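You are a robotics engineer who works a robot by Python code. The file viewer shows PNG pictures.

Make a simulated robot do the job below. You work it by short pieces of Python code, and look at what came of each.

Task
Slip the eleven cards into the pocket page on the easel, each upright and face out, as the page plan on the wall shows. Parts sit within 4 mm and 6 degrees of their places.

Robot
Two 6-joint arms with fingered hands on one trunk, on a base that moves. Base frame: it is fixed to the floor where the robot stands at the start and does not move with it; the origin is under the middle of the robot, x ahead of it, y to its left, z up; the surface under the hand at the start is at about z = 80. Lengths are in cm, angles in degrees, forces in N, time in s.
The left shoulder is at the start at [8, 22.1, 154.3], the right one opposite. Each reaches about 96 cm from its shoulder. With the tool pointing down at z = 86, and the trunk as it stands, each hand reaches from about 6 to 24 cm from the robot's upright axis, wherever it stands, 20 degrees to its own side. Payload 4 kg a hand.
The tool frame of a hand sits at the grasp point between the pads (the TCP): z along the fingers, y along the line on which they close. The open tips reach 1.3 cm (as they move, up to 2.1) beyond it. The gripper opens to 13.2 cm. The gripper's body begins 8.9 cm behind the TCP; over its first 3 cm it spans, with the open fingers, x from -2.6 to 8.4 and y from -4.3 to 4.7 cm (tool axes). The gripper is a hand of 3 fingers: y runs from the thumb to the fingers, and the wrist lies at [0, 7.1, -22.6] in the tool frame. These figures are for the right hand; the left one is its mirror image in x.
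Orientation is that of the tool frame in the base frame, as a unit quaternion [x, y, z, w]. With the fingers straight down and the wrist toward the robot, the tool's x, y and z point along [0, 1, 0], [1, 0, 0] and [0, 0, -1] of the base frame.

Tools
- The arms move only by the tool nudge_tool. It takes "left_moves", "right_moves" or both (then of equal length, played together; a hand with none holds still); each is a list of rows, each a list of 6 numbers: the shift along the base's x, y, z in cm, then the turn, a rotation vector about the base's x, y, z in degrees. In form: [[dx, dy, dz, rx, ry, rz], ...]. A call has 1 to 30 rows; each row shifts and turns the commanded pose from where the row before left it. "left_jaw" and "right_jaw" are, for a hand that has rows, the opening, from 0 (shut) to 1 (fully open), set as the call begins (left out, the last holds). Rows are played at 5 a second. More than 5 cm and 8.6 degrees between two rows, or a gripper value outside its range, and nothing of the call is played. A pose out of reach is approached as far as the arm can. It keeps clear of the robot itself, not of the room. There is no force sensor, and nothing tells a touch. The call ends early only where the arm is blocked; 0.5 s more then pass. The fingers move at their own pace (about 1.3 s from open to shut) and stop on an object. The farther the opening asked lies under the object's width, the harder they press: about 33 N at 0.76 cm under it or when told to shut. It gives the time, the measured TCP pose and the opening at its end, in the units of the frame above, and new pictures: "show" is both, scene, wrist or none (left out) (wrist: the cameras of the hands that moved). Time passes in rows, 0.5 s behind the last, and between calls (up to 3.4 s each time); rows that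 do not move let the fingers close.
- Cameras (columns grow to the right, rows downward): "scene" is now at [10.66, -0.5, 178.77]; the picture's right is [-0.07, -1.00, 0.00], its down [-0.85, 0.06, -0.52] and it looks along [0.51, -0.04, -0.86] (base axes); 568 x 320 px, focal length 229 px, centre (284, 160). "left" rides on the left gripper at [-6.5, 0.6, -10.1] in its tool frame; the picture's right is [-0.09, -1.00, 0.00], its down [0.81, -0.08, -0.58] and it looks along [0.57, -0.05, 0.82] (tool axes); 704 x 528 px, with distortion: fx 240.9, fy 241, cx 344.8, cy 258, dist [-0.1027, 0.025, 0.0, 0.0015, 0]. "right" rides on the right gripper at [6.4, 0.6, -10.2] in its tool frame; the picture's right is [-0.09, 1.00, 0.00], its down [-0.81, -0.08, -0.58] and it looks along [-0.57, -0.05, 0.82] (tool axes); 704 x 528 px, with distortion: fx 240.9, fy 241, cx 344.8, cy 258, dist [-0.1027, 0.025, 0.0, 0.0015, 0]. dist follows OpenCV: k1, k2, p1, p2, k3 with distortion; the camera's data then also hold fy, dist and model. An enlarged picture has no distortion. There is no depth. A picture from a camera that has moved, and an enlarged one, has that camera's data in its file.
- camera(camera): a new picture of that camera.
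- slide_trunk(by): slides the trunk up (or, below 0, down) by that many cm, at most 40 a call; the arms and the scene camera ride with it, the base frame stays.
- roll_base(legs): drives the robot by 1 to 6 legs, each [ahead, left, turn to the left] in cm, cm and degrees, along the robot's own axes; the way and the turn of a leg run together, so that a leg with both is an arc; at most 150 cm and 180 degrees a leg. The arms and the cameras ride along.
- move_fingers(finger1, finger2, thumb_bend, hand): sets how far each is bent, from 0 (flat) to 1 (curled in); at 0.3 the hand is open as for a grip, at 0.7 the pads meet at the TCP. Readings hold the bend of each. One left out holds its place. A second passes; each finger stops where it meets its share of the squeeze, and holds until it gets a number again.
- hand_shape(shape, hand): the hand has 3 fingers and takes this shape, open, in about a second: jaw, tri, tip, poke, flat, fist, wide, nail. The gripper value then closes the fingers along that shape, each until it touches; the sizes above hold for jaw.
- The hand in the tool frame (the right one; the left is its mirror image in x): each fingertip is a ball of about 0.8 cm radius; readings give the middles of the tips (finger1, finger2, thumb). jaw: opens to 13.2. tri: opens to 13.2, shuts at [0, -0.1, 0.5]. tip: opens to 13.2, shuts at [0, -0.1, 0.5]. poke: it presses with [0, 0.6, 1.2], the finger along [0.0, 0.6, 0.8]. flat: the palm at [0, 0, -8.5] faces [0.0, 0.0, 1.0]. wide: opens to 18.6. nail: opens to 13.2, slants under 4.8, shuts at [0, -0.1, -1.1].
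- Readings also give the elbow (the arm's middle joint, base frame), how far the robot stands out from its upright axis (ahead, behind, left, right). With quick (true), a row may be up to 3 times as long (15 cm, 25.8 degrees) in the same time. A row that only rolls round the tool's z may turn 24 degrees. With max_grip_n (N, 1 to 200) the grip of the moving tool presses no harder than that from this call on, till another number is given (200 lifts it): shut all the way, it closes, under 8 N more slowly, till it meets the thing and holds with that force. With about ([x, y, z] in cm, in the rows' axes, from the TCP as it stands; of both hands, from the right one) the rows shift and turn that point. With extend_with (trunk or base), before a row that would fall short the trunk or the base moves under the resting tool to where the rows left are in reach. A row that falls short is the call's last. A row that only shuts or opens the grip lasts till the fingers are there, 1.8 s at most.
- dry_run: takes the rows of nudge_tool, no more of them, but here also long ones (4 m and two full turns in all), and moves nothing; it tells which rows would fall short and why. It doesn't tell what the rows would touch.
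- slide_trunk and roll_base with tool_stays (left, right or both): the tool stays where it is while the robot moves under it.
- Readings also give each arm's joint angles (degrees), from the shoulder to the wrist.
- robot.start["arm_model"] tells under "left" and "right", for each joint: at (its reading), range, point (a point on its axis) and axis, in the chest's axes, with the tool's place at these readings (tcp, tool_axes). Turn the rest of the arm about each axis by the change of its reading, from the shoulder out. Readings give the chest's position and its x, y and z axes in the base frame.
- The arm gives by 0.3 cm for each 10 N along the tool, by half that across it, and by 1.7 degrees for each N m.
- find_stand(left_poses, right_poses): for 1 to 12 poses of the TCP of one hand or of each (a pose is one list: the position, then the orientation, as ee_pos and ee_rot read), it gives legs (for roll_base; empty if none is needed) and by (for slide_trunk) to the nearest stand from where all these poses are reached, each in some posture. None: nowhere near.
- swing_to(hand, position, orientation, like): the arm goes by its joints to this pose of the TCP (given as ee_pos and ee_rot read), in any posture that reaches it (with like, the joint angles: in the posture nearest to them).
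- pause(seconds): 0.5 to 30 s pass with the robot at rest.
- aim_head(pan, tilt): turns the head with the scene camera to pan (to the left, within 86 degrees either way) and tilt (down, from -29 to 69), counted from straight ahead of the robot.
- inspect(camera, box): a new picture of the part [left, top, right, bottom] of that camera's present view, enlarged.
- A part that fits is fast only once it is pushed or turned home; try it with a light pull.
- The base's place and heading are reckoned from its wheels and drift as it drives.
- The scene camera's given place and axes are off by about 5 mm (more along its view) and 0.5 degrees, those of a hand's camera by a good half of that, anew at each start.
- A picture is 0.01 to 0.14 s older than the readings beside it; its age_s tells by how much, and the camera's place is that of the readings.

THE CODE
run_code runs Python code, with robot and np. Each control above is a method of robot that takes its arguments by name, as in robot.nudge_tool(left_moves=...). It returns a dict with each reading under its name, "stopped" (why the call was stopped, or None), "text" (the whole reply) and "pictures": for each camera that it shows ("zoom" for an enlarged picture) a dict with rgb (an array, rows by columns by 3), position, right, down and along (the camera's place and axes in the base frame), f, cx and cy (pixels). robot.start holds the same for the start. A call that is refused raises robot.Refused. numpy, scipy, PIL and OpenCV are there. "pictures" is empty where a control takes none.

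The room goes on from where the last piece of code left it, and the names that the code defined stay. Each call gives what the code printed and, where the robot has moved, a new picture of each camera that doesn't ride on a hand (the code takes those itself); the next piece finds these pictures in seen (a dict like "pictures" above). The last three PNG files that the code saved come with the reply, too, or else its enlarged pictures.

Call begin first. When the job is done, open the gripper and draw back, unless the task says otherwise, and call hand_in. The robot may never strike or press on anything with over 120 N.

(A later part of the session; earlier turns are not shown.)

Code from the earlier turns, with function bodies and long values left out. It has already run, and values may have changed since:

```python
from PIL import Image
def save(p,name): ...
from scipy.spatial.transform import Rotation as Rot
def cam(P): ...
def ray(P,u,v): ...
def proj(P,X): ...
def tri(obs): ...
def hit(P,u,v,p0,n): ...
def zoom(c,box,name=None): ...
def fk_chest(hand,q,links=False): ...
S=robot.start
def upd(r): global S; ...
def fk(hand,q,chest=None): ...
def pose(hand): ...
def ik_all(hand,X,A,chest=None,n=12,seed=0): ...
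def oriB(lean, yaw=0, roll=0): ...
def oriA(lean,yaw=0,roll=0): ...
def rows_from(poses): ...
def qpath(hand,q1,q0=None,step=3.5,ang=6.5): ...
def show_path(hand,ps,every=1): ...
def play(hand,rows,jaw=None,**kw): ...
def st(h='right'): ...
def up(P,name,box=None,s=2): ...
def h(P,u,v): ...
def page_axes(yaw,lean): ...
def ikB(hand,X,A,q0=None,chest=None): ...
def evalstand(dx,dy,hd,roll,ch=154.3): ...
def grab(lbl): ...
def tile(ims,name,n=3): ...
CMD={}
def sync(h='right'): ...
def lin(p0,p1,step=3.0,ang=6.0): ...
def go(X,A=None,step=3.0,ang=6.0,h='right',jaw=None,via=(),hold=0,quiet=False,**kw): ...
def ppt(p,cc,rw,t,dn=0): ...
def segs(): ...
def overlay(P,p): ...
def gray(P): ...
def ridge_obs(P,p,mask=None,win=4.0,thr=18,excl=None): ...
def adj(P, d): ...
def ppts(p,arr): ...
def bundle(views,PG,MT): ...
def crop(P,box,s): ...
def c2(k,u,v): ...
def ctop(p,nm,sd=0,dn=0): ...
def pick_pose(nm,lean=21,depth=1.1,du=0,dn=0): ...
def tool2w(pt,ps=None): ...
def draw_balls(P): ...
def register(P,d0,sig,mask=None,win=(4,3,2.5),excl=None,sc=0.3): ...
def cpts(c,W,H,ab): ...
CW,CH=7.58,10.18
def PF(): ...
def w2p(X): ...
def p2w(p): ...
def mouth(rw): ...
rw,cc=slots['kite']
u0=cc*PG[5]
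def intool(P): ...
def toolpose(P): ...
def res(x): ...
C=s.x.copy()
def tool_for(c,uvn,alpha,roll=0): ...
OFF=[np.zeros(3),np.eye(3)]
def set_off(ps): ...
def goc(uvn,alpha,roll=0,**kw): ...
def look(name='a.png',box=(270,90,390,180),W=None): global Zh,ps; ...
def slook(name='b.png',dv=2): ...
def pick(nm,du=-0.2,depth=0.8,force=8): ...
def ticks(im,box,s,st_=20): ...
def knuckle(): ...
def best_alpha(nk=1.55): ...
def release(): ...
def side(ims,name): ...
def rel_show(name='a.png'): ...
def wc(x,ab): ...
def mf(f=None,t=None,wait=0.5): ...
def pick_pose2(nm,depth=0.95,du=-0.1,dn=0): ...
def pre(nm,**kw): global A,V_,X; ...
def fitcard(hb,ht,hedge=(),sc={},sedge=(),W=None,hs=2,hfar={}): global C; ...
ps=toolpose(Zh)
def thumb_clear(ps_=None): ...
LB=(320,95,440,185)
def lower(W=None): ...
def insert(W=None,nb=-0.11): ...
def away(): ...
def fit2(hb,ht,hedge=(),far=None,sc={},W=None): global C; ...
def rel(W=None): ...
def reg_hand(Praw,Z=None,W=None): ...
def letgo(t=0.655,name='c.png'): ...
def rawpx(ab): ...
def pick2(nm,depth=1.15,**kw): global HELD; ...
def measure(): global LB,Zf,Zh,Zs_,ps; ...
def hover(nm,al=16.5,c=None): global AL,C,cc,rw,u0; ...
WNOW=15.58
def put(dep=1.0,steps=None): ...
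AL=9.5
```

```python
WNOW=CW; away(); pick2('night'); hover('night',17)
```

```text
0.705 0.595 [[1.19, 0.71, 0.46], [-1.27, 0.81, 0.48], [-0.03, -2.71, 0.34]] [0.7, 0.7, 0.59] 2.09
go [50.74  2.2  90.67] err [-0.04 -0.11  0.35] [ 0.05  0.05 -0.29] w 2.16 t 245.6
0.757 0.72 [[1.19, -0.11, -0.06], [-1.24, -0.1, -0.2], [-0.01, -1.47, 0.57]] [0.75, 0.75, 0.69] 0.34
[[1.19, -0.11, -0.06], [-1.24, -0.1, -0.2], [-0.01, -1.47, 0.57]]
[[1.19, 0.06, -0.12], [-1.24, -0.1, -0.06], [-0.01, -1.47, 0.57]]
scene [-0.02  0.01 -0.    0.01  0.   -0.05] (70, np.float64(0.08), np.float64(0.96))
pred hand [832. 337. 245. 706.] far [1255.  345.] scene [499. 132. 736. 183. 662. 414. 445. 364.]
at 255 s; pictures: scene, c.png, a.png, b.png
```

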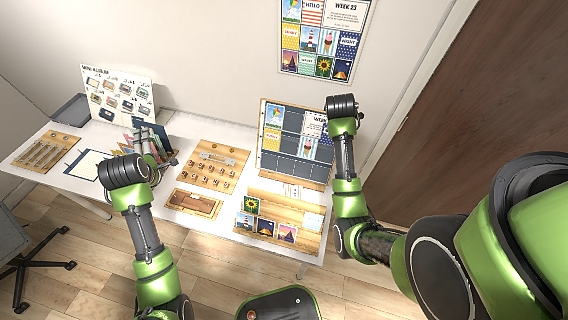

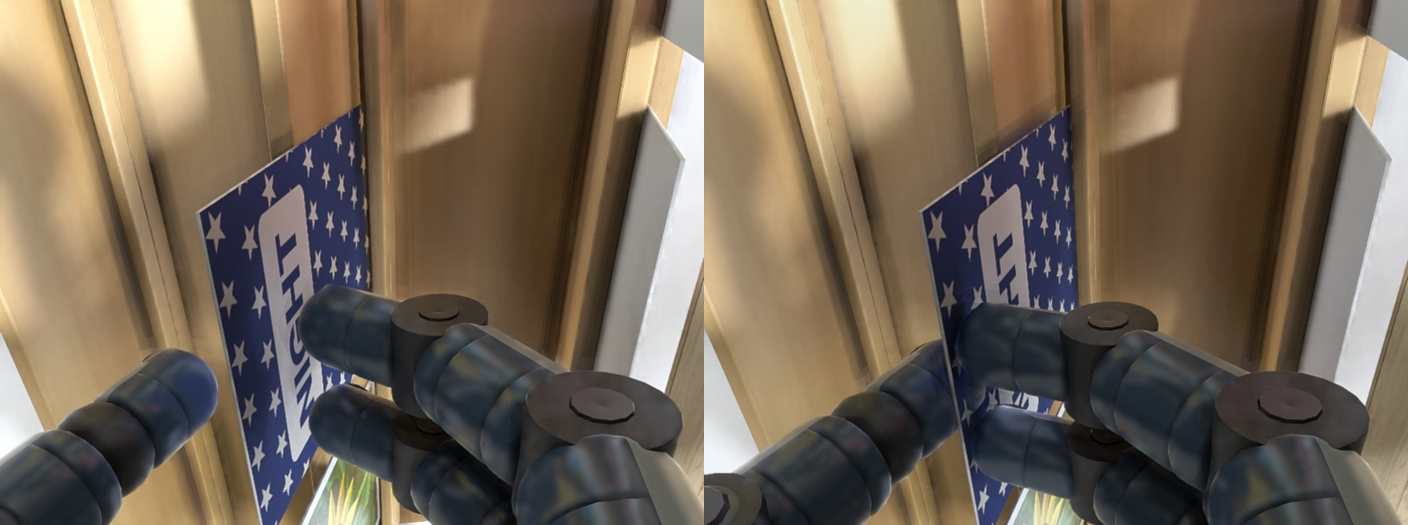

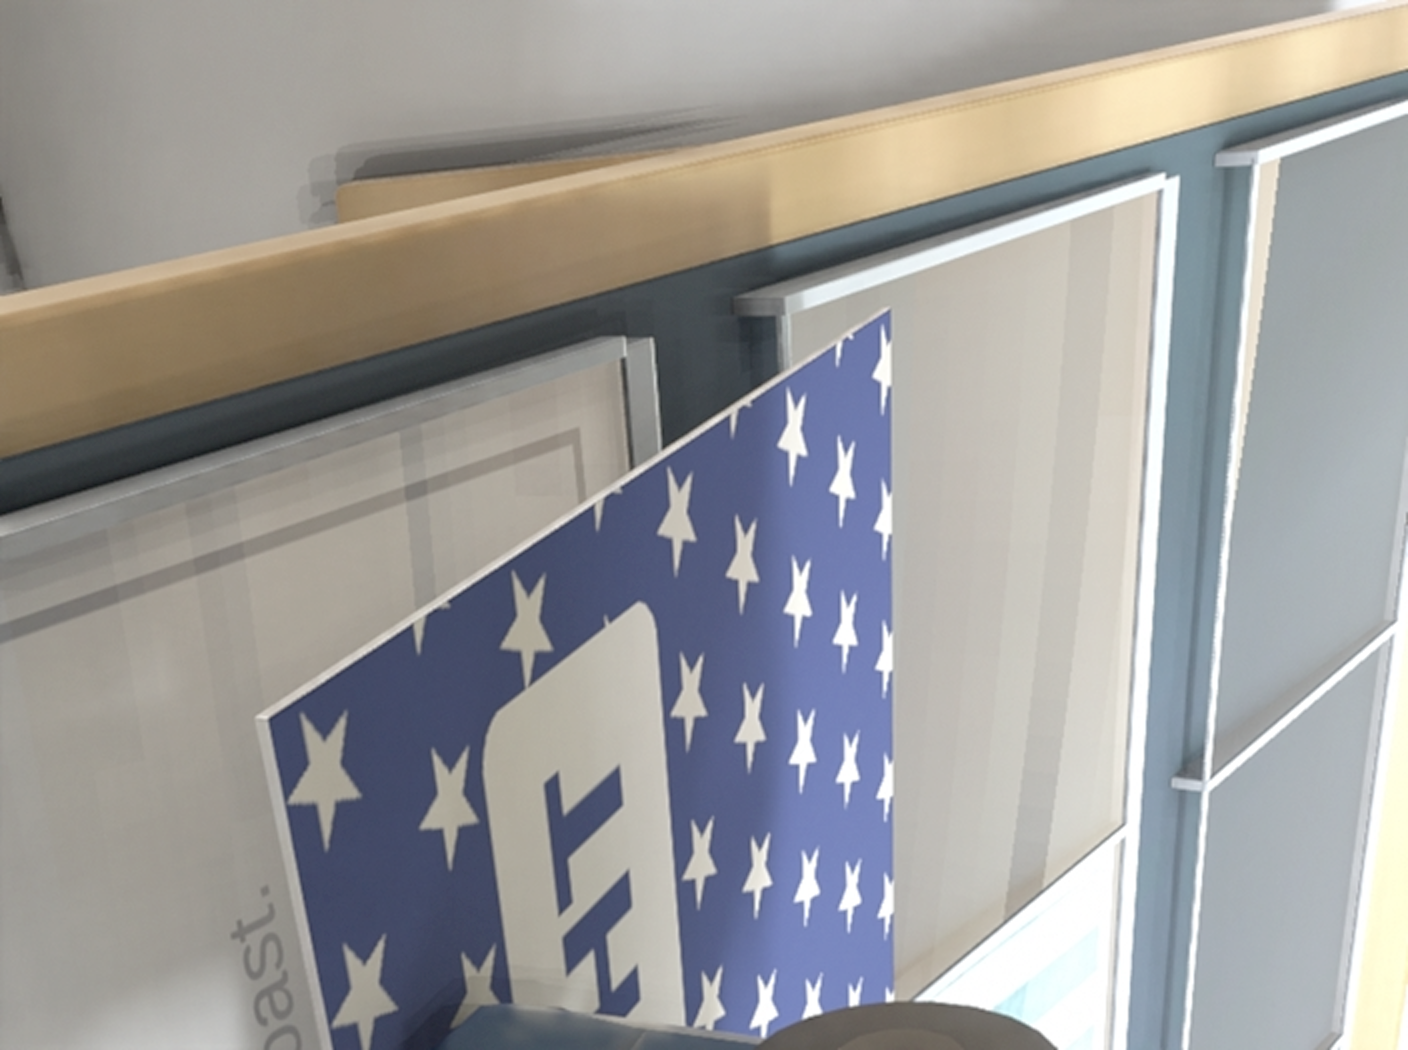

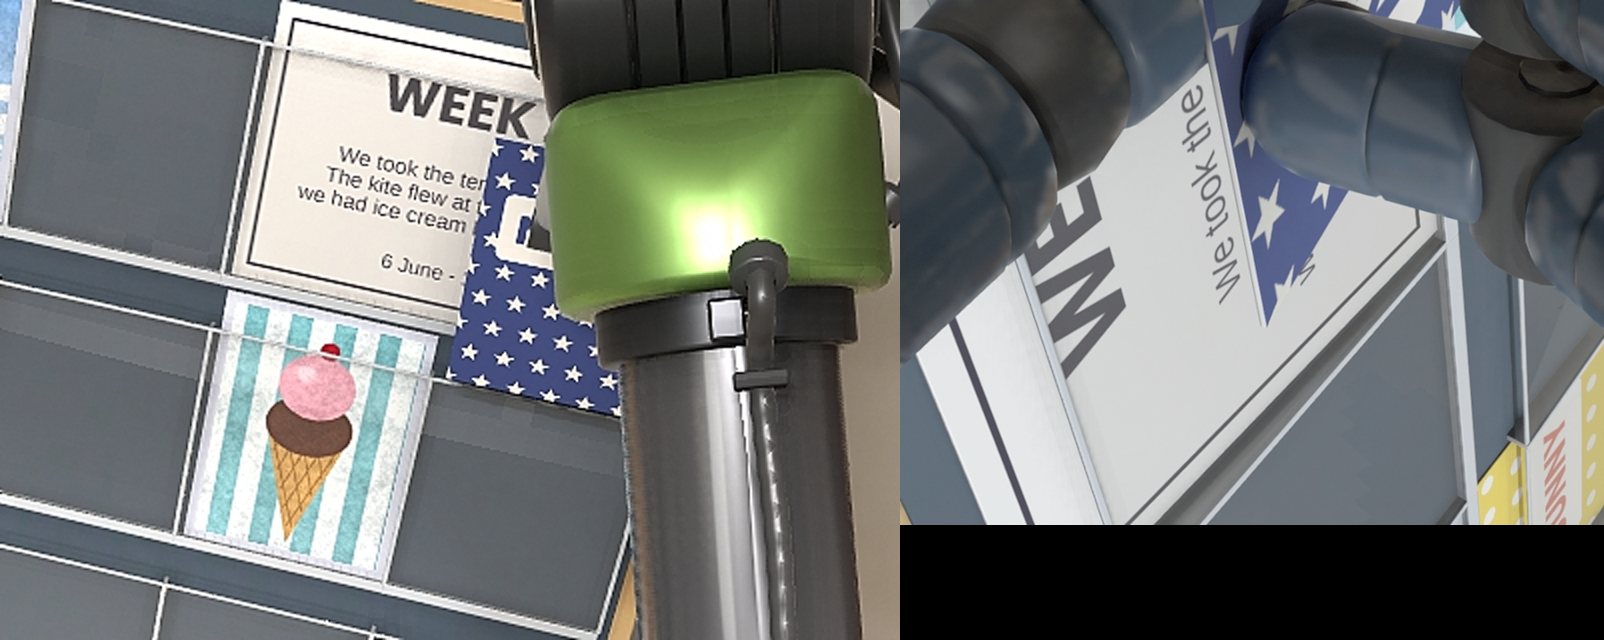

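```python
fit2((889,308),(262,718),[('T',327,1040),('B',892,995)],(1264,327),{'TL':(495,139),'BL':(445,379)})
def choose_alpha(clear=0.62):
    for al in np.arange(12,24,.25):
        if thumb_clear(tool_for(C,[u0,mouth(rw)-1.0,-.15],al)).min()>=clear: return al
AL=choose_alpha(); print(AL); put()
```

```text
C [  0.178   3.081   8.682 -23.581   1.589   0.225] res [-0.1  0.1  0.3 -0.1  0.1 -0.4  0.5 -0.   0.1 -0.1  0.4 -0.2]
card L,R [-3.452  0.852  1.881  4.125  0.979  2.02 ]
17.0
card L,R [-3.799  0.47   0.107  3.78   0.464  0.137]
card L,R [-3.829 -0.404 -0.102  3.751 -0.381 -0.136]
card L,R [-3.728 -0.683 -0.224  3.852 -0.675 -0.193]
card L,R [-3.8   -0.926 -0.103  3.78  -0.913 -0.138]
thumb clear [0.73 0.82 0.91 1.   1.1  1.78 1.9  2.02] [[1.19, 0.06, -0.12], [-1.24, -0.1, -0.06], [-0.01, -1.47, 0.57]]
at 260 s; pictures: scene, a.png, b.png
```

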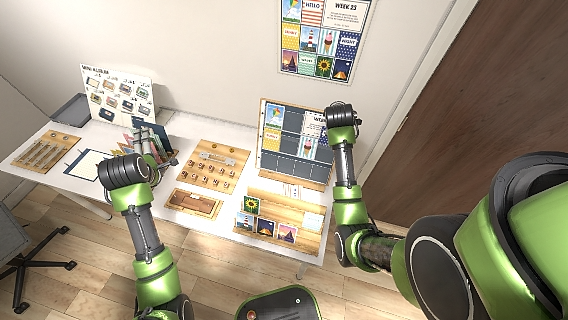

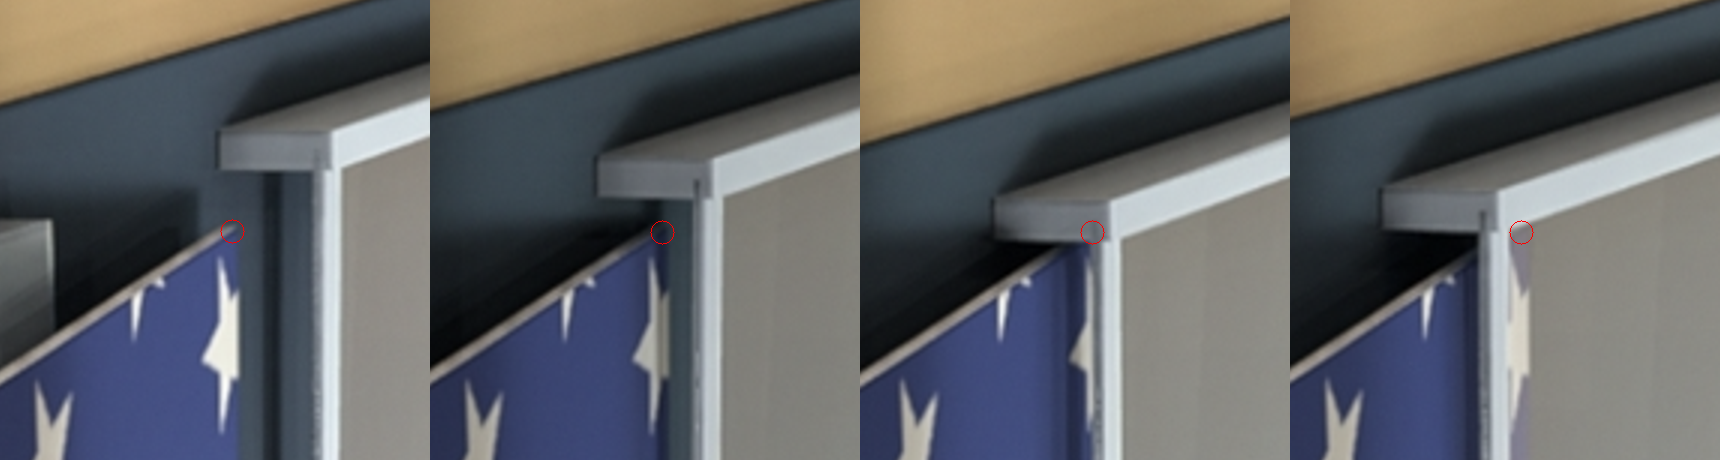

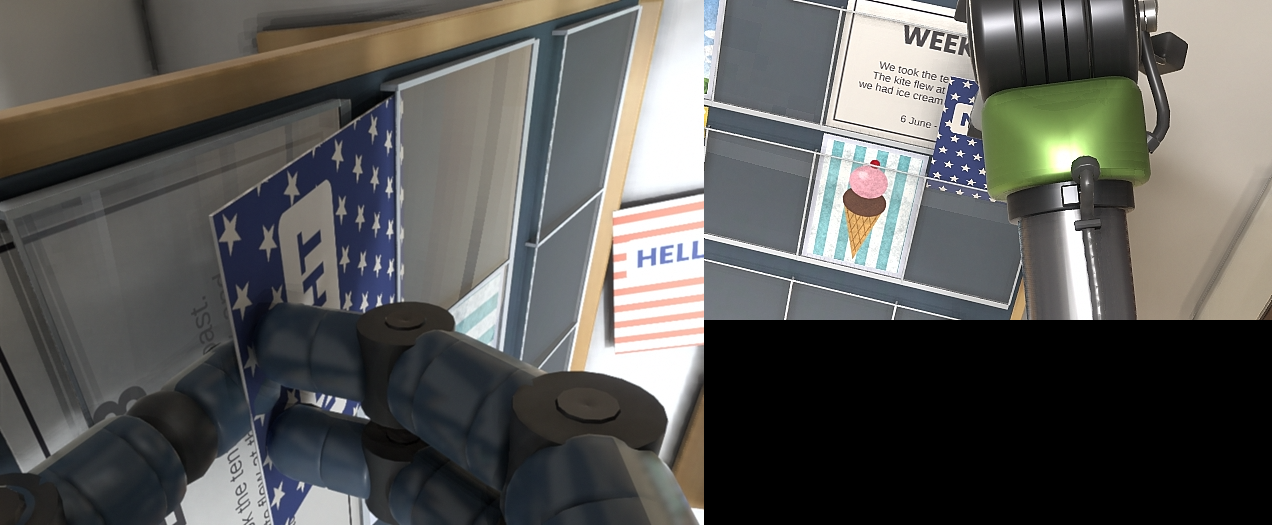

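```python
def letgo(t=0.655):
    mf(None,t); print('thumb clear',thumb_clear()); side([zoom('right',[240,60,480,260])['rgb'],slook(None,dv=-2)['rgb']],'a.png')
letgo()
```

```text
None 0.655 [[1.23, -0.08, -0.06], [-1.21, -0.14, -0.2], [0.05, -1.68, 0.41]] [0.75, 0.75, 0.65] 0.61
thumb clear [0.67 0.76 0.85 0.94 1.59 1.71 1.83 1.95]
at 262 s; pictures: scene, a.png
```

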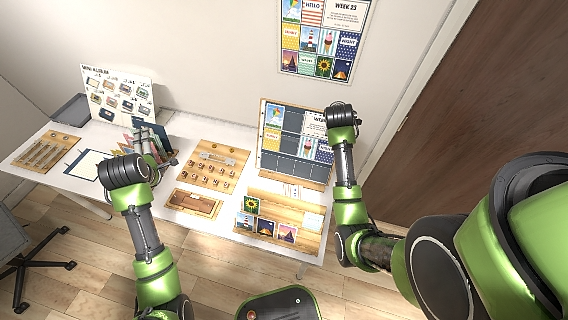

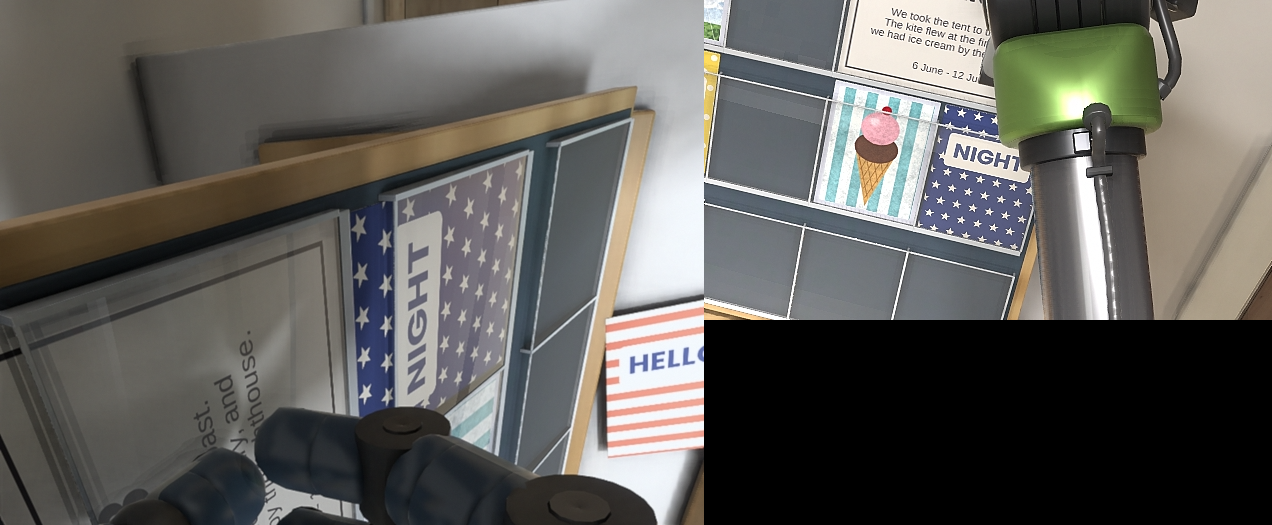

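```python
C0=np.array([0.1,2.9,8.67,-22.5,0.7,0.]); away(); pick2('light'); hover('light',17)
```

```text
0.705 0.595 [[1.16, 0.76, 0.46], [-1.19, 0.82, 0.47], [-0.05, -2.69, 0.44]] [0.7, 0.7, 0.59] 2.17
go [43.81 11.21 90.77] err [ 0.22 -0.08  0.45] [ 0.14 -0.04 -0.13] w 2.17 t 271.5
0.757 0.72 [[1.19, 0.08, -0.04], [-1.16, 0.11, 0.04], [-0.01, -1.16, 0.44]] [0.74, 0.74, 0.69] 0.27
[[1.19, 0.08, -0.04], [-1.16, 0.11, 0.04], [-0.02, -1.12, 0.47]]
[[1.13, 0.18, -0.09], [-1.16, 0.11, 0.04], [-0.02, -1.13, 0.46]]
scene [-0.02  0.01 -0.02  0.03 -0.01  0.05] (58, np.float64(0.12), np.float64(0.98))
pred hand [857. 339. 250. 723.] far [1256.  346.] scene [463. 126. 688. 174. 656. 407. 449. 360.]
at 281 s; pictures: scene, c.png, a.png, b.png
```

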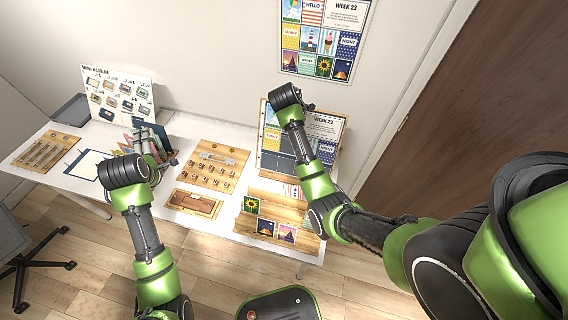

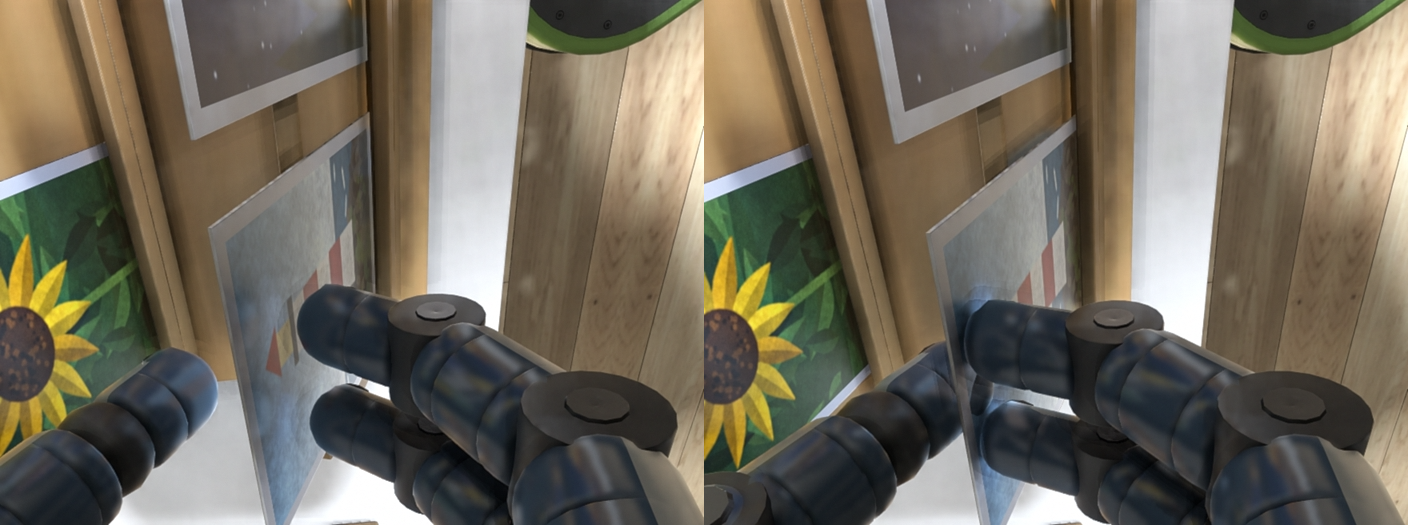

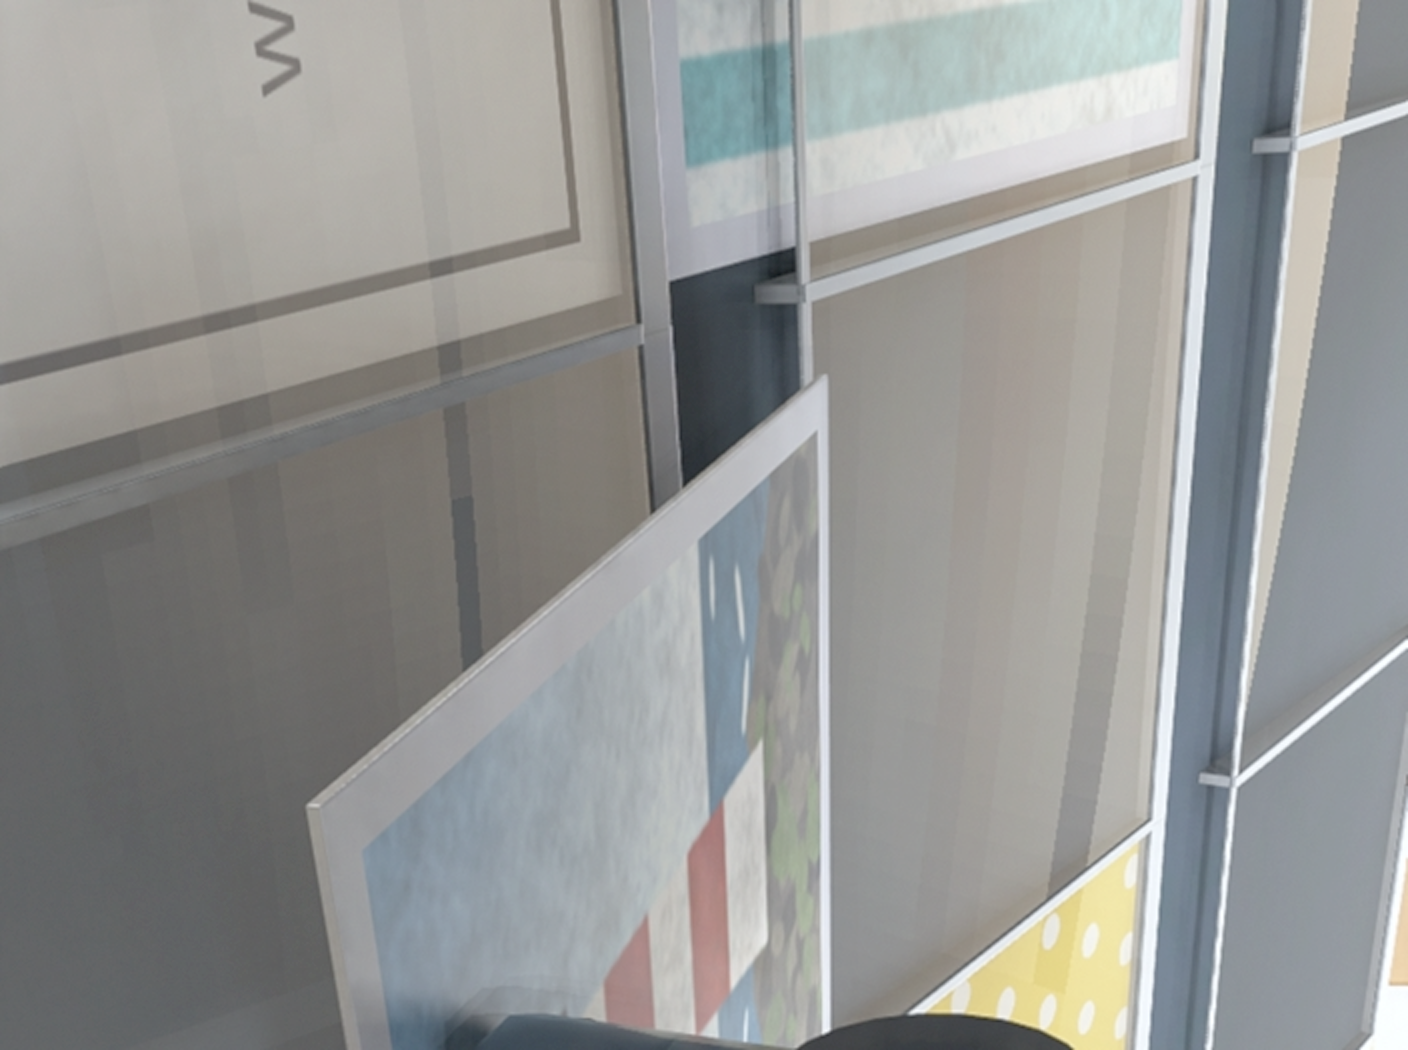

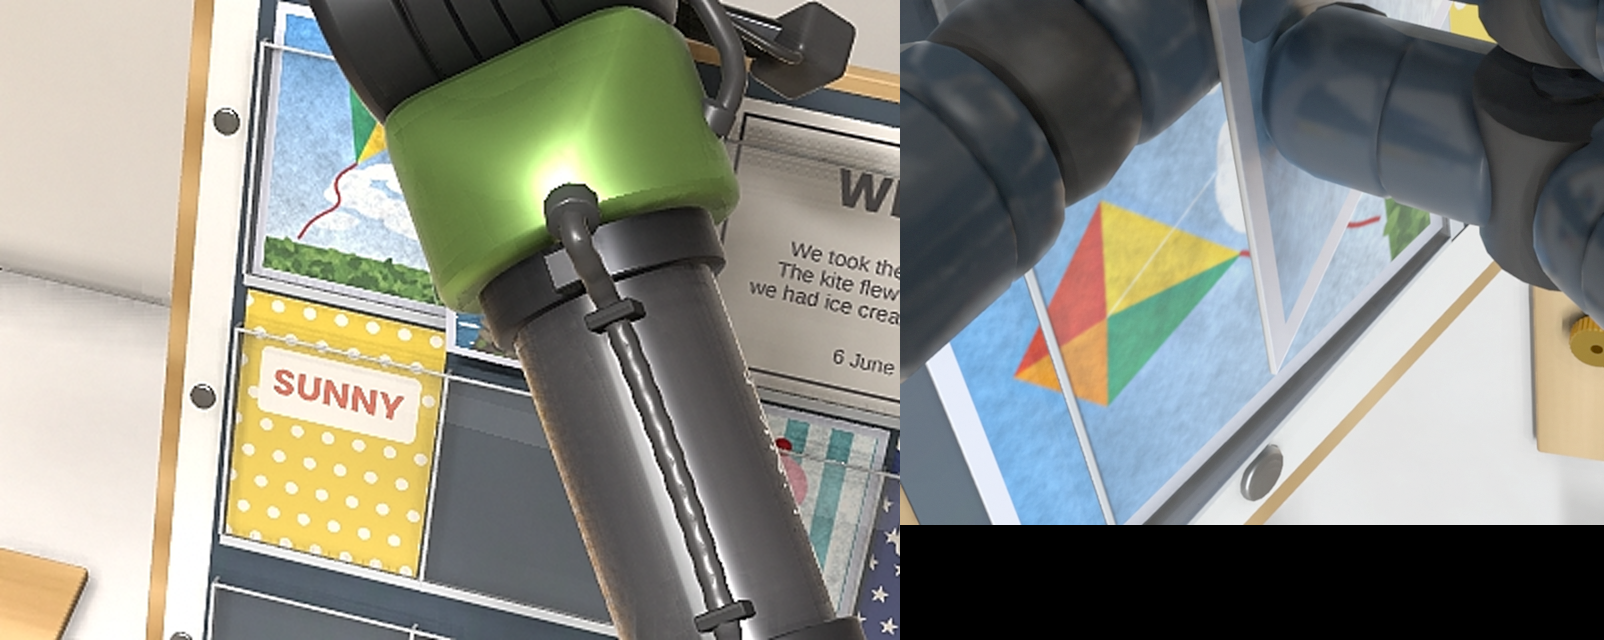

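```python
fit2((825,374),(314,806),[('T',350,1040),('B',829,1020)],(1275,374),{'BL':(445,350)})
AL=choose_alpha(); print(AL); put()
```

```text
C [ -0.139   2.563   8.738 -19.265   1.509   1.012] res [-0.1  0.  -0.7  0.1  0.1  0.3 -0.3  0.1 -1.  -0.1]
card L,R [-3.978  1.377  1.279  3.6    1.384  1.458]
16.75
card L,R [-3.664  0.221 -0.051  3.916  0.235 -0.046]
card L,R [-3.827  0.307  0.016  3.753  0.322  0.024]
card L,R [-3.682 -0.347 -0.1    3.898 -0.337 -0.095]
card L,R [-3.959 -0.578 -0.148  3.621 -0.619 -0.167]
card L,R [-3.671 -0.691 -0.153  3.909 -0.672 -0.149]
card L,R [-3.805 -0.964 -0.117  3.775 -0.942 -0.114]
thumb clear [0.73 0.72 0.71 0.7  0.69 1.27 1.29 1.31] [[1.13, 0.18, -0.09], [-1.16, 0.11, 0.04], [-0.02, -1.13, 0.46]]
at 288 s; pictures: scene, a.png, b.png
```

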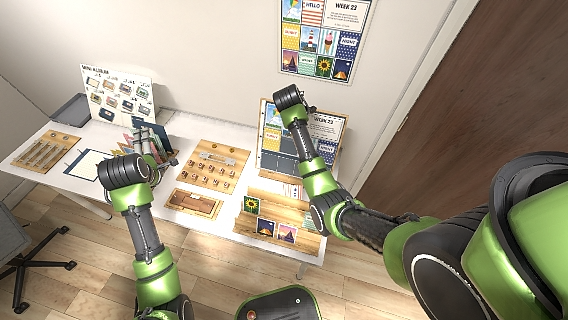

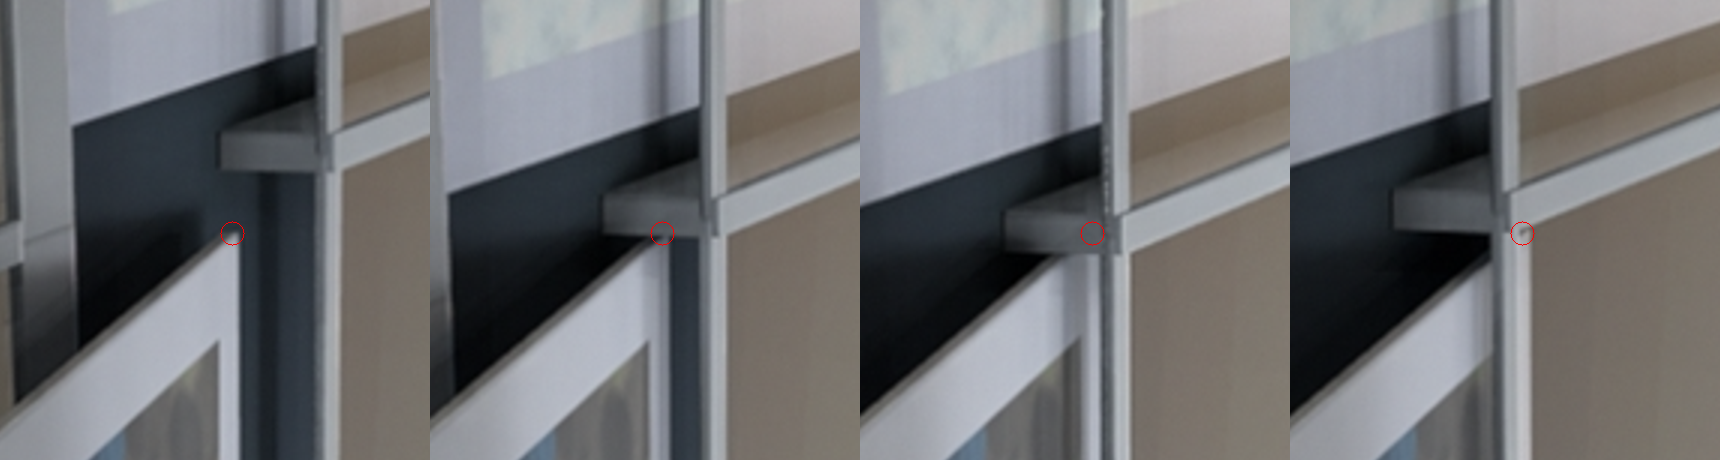

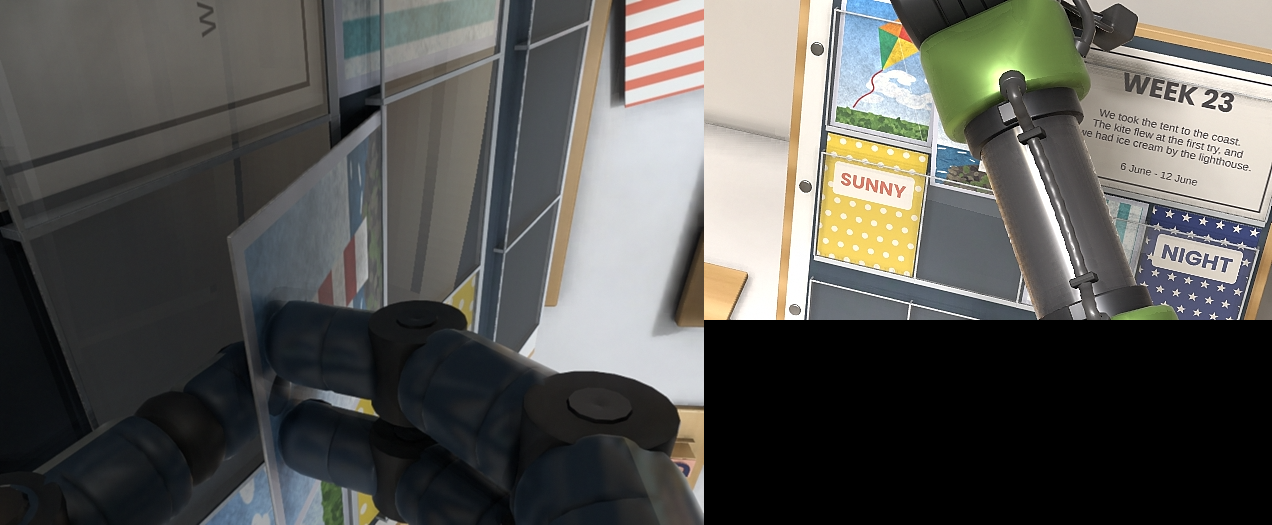

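```python
letgo(0.662)
```

```text
None 0.662 [[1.05, 0.1, -0.03], [-1.16, 0.11, 0.04], [0.02, -1.62, 0.42]] [0.74, 0.74, 0.66] 0.61
thumb clear [0.35 0.37 0.39 0.41 0.43 1.04 1.09 1.14]
at 290 s; pictures: scene, a.png
```

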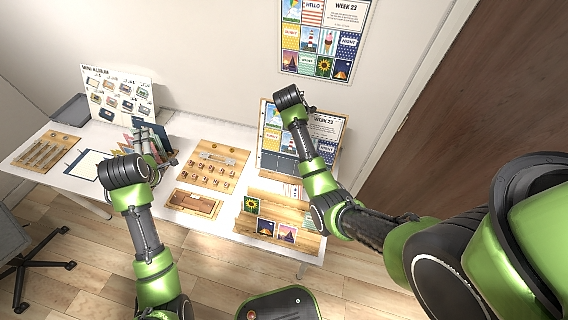

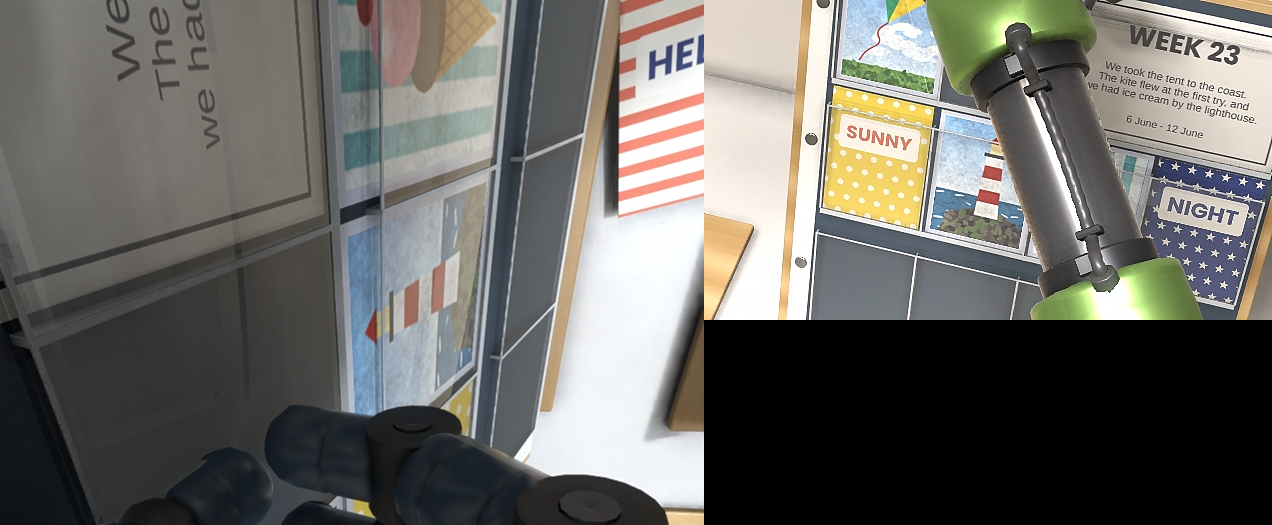

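```python
def soft_off(ps,g=0.45):
    OFF[0]=OFF[0]+g*(CMD['right'][0]-ps[0]-OFF[0])
    d=Rot.from_matrix(CMD['right'][1]@ps[1].T@OFF[1].T).as_rotvec(); OFF[1]=Rot.from_rotvec(g*d).as_matrix()@OFF[1]
def put(dep=1.05,steps=None):
    W=WNOW
    set_off(ps); goc([u0,mouth(rw)+0.7,0.4],AL,step=.5,ang=2,quiet=True)
    for k in range(6):
        goc([u0,mouth(rw)+0.35,0.04],AL,step=.4,hold=2,quiet=True); im0=look(None,W=W,box=LB); e=rel(W); soft_off(ps,.6 if k==0 else .45)
        if abs(e[:,0].mean())<.07 and np.abs(e[:,2]-.04).max()<.1: break
    else: raise RuntimeError('not aligned')
    ims=[im0]
    for v,n in steps or ((-.25,-.06),(-.65,-.13),(-dep,-.15)):
        for k in range(3):
            goc([u0,mouth(rw)+v,n],AL,step=.2,hold=2,quiet=True); im=look(None,W=W,box=LB); e=rel(W); soft_off(ps)
            if e[:,2].mean()<n+.06 and abs(e[:,0].mean())<.13: break
        ims.append(im)
    print('thumb clear',thumb_clear(),S['right_fingertips'])
    side([i[100:560,130:560] for i in ims[-4:]],'a.png'); side([zoom('right',[240,100,480,300])['rgb'],slook(None)['rgb']],'b.png')
C0=np.array([0.05,2.8,8.68,-21.5,1.0,0.3]); away(); pick2('sunfl'); hover('sunfl',17)
```

```text
0.705 0.595 [[1.22, 0.61, 0.33], [-1.17, 0.68, 0.41], [-0.03, -2.73, 0.37]] [0.71, 0.71, 0.59] 1.92
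go [51.25 11.02 90.49] err [ 0.19 -0.11  0.17] [ 0.14  0.13 -0.13] w 2.15 t 297.8
0.757 0.72 [[1.16, -0.19, -0.18], [-1.16, -0.18, -0.21], [-0.01, -1.42, 0.47]] [0.76, 0.76, 0.68] 0.3
[[1.16, -0.19, -0.18], [-1.16, -0.18, -0.21], [-0.01, -1.42, 0.47]]
[[1.24, -0.02, -0.03], [-1.19, -0.02, -0.06], [-0.03, -1.3, 0.51]]
scene [-0.02  0.01  0.    0.03  0.01  0.01] (113, np.float64(0.07), np.float64(0.95))
pred hand [822. 339. 243. 738.] far [1257.  342.] scene [486. 162. 702. 211. 658. 407. 459. 360.]
at 308 s; pictures: scene, c.png, a.png, b.png
```

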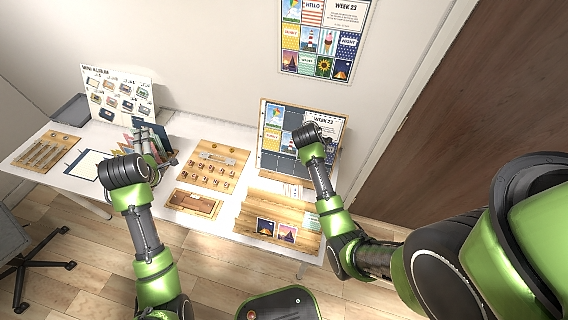

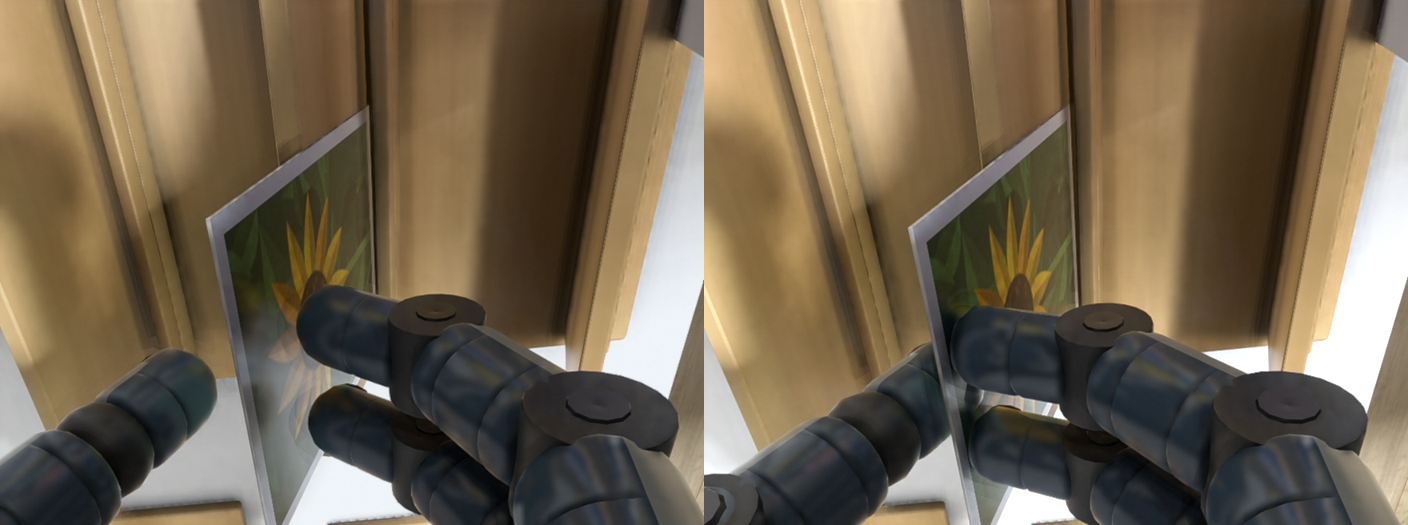

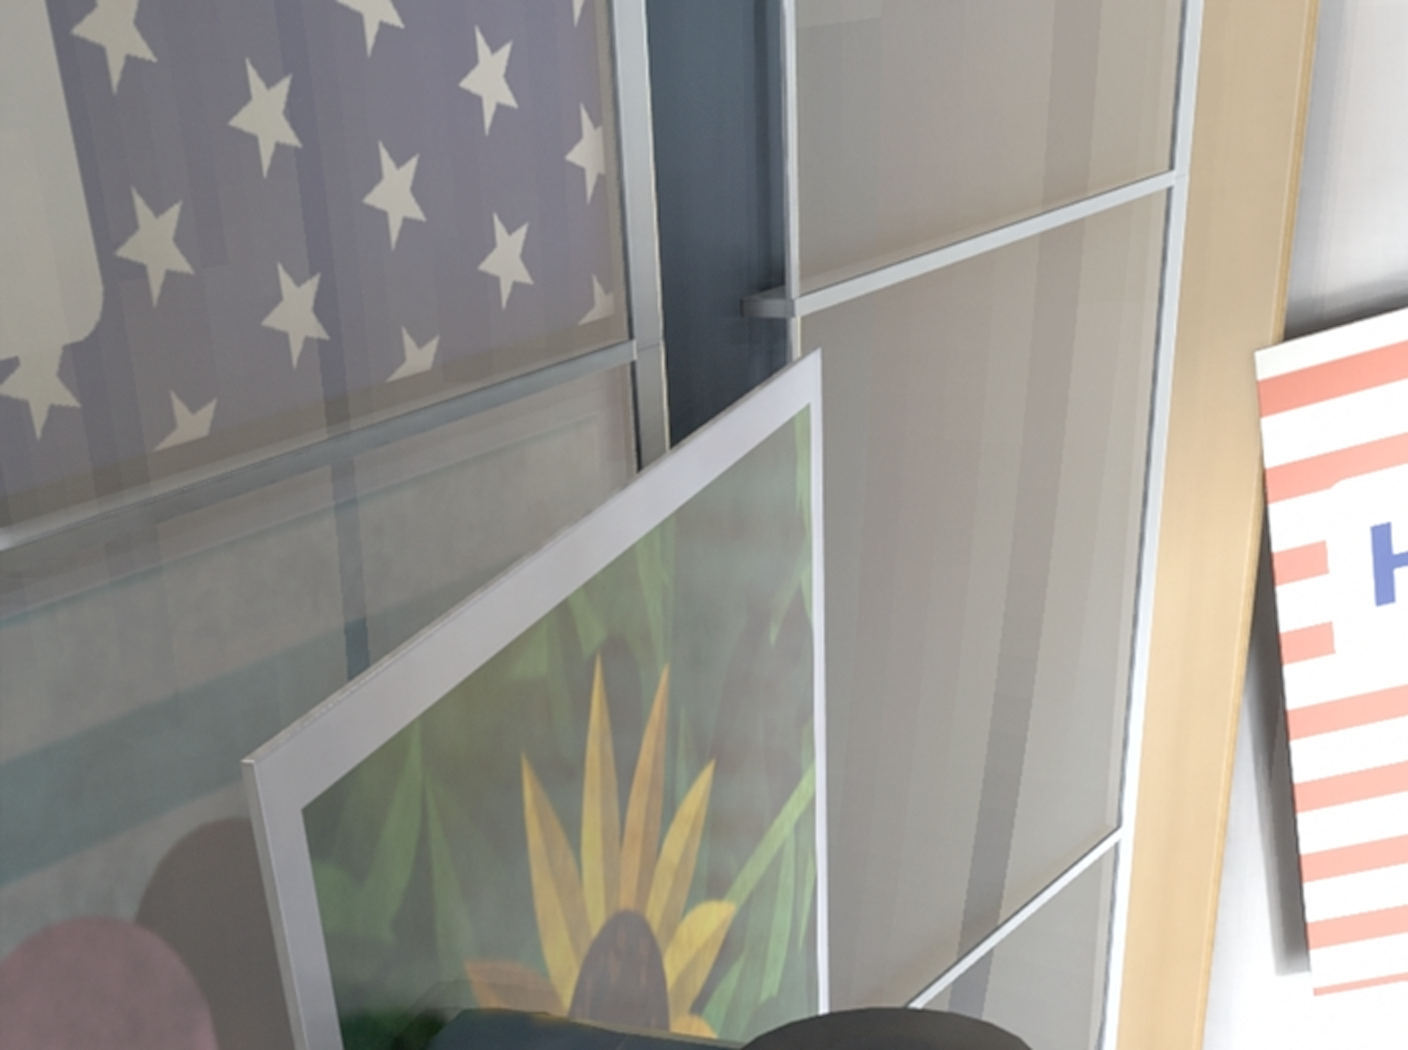

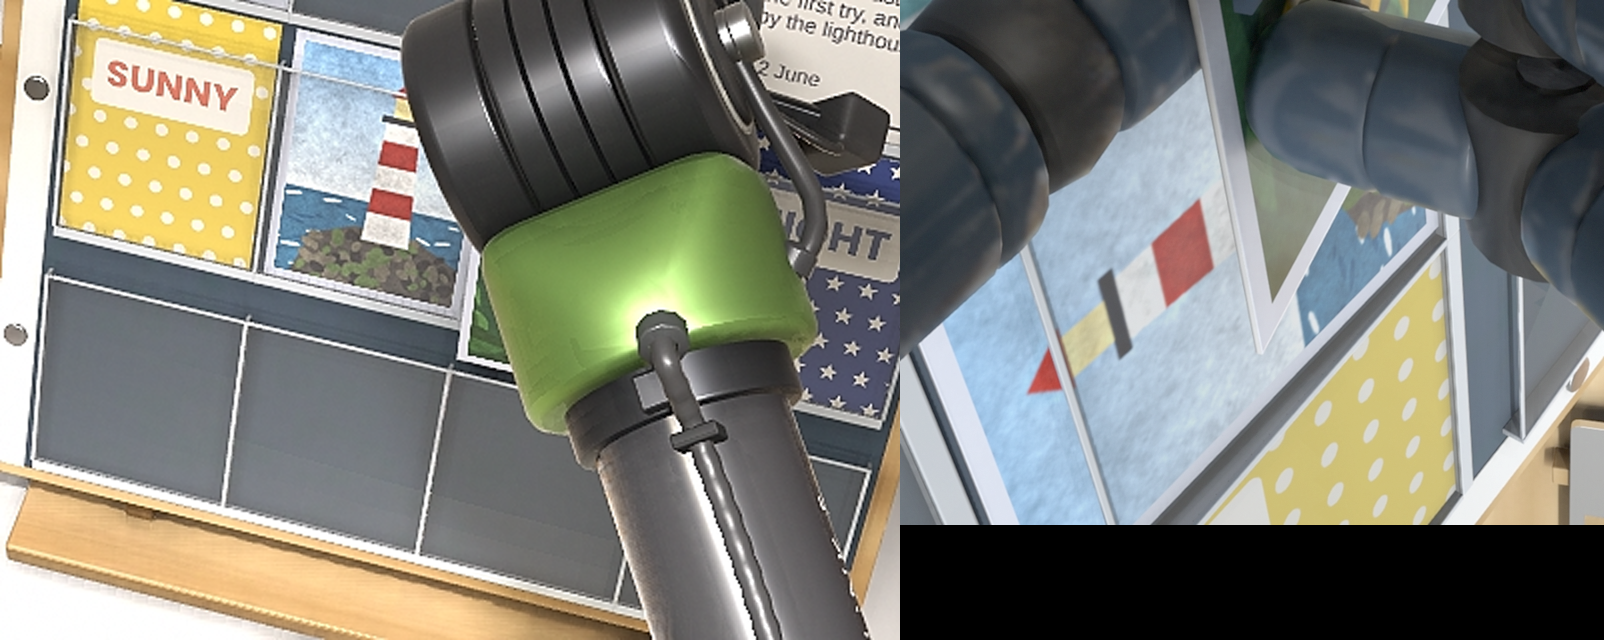

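```python
fit2((819,348),(249,763),[('T',304,1040),('B',827,1005)],(1260,352),{'BL':(457,359)})
AL=choose_alpha(); print(AL); put()
```

```text
C [ -0.013   2.771   8.648 -21.173   1.201   0.319] res [-0.   0.   0.6 -0.1  0.1 -0.2  0.2 -0.1  0.8 -0. ]
card L,R [-3.668  1.206  1.346  3.912  1.227  1.358]
17.0
card L,R [-3.786  0.42   0.175  3.794  0.385  0.165]
card L,R [-3.791  0.305  0.033  3.789  0.332  0.051]
card L,R [-3.793 -0.232  0.053  3.787 -0.256  0.052]
card L,R [-3.887 -0.174 -0.016  3.693 -0.197 -0.023]
card L,R [-3.747 -0.603 -0.108  3.833 -0.563 -0.083]
card L,R [-3.764 -1.041 -0.085  3.816 -1.001 -0.06 ]
card L,R [-3.788 -1.229 -0.181  3.792 -1.236 -0.188]
thumb clear [0.6  0.63 0.67 0.7  0.73 1.26 1.32 1.26] [[1.24, -0.02, -0.03], [-1.19, -0.02, -0.06], [-0.03, -1.3, 0.51]]
at 315 s; pictures: scene, a.png, b.png
```

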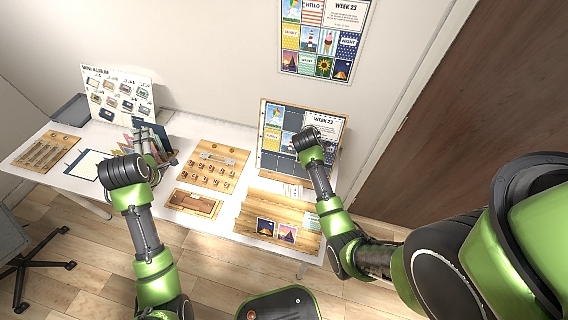

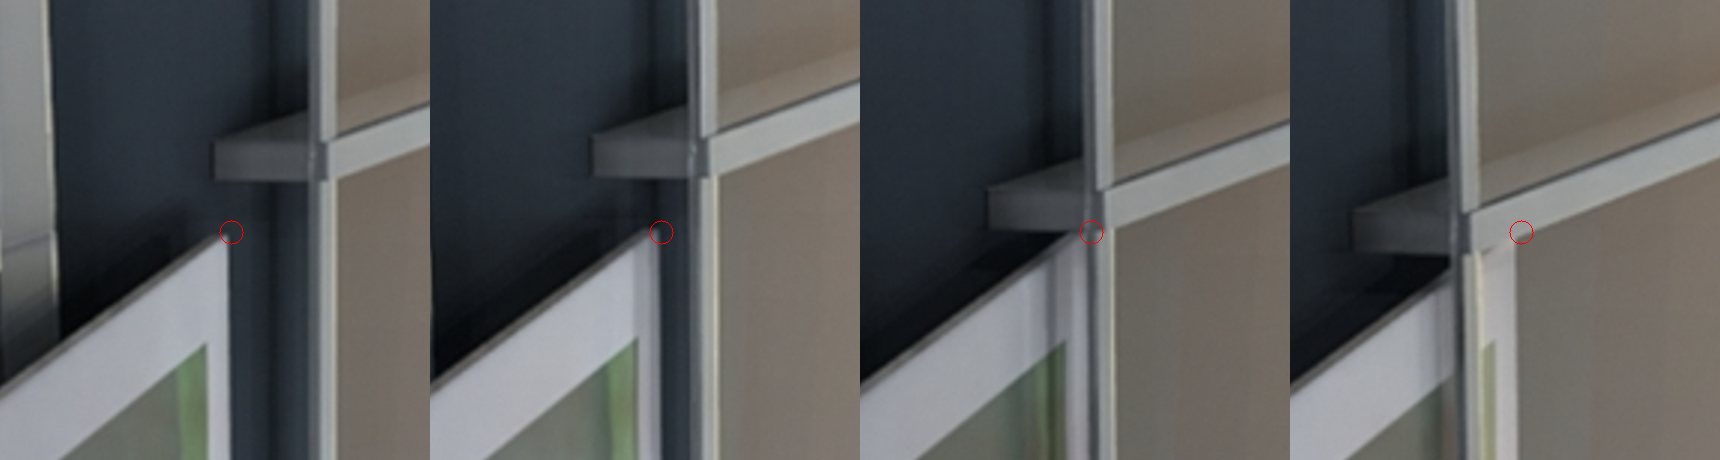

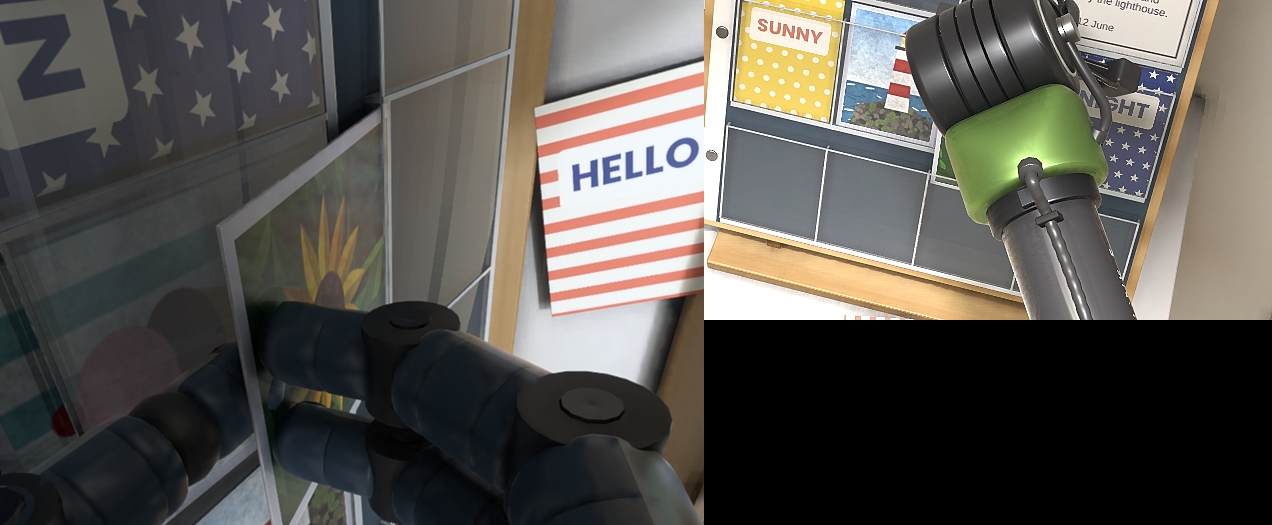

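```python
letgo(0.658)
```

```text
None 0.658 [[1.16, -0.11, -0.08], [-1.18, -0.14, -0.06], [-0.09, -1.75, 0.35]] [0.75, 0.75, 0.65] 0.69
thumb clear [0.33 0.38 0.43 0.48 0.53 1.08 1.04 1.1 ]
at 317 s; pictures: scene, a.png
```

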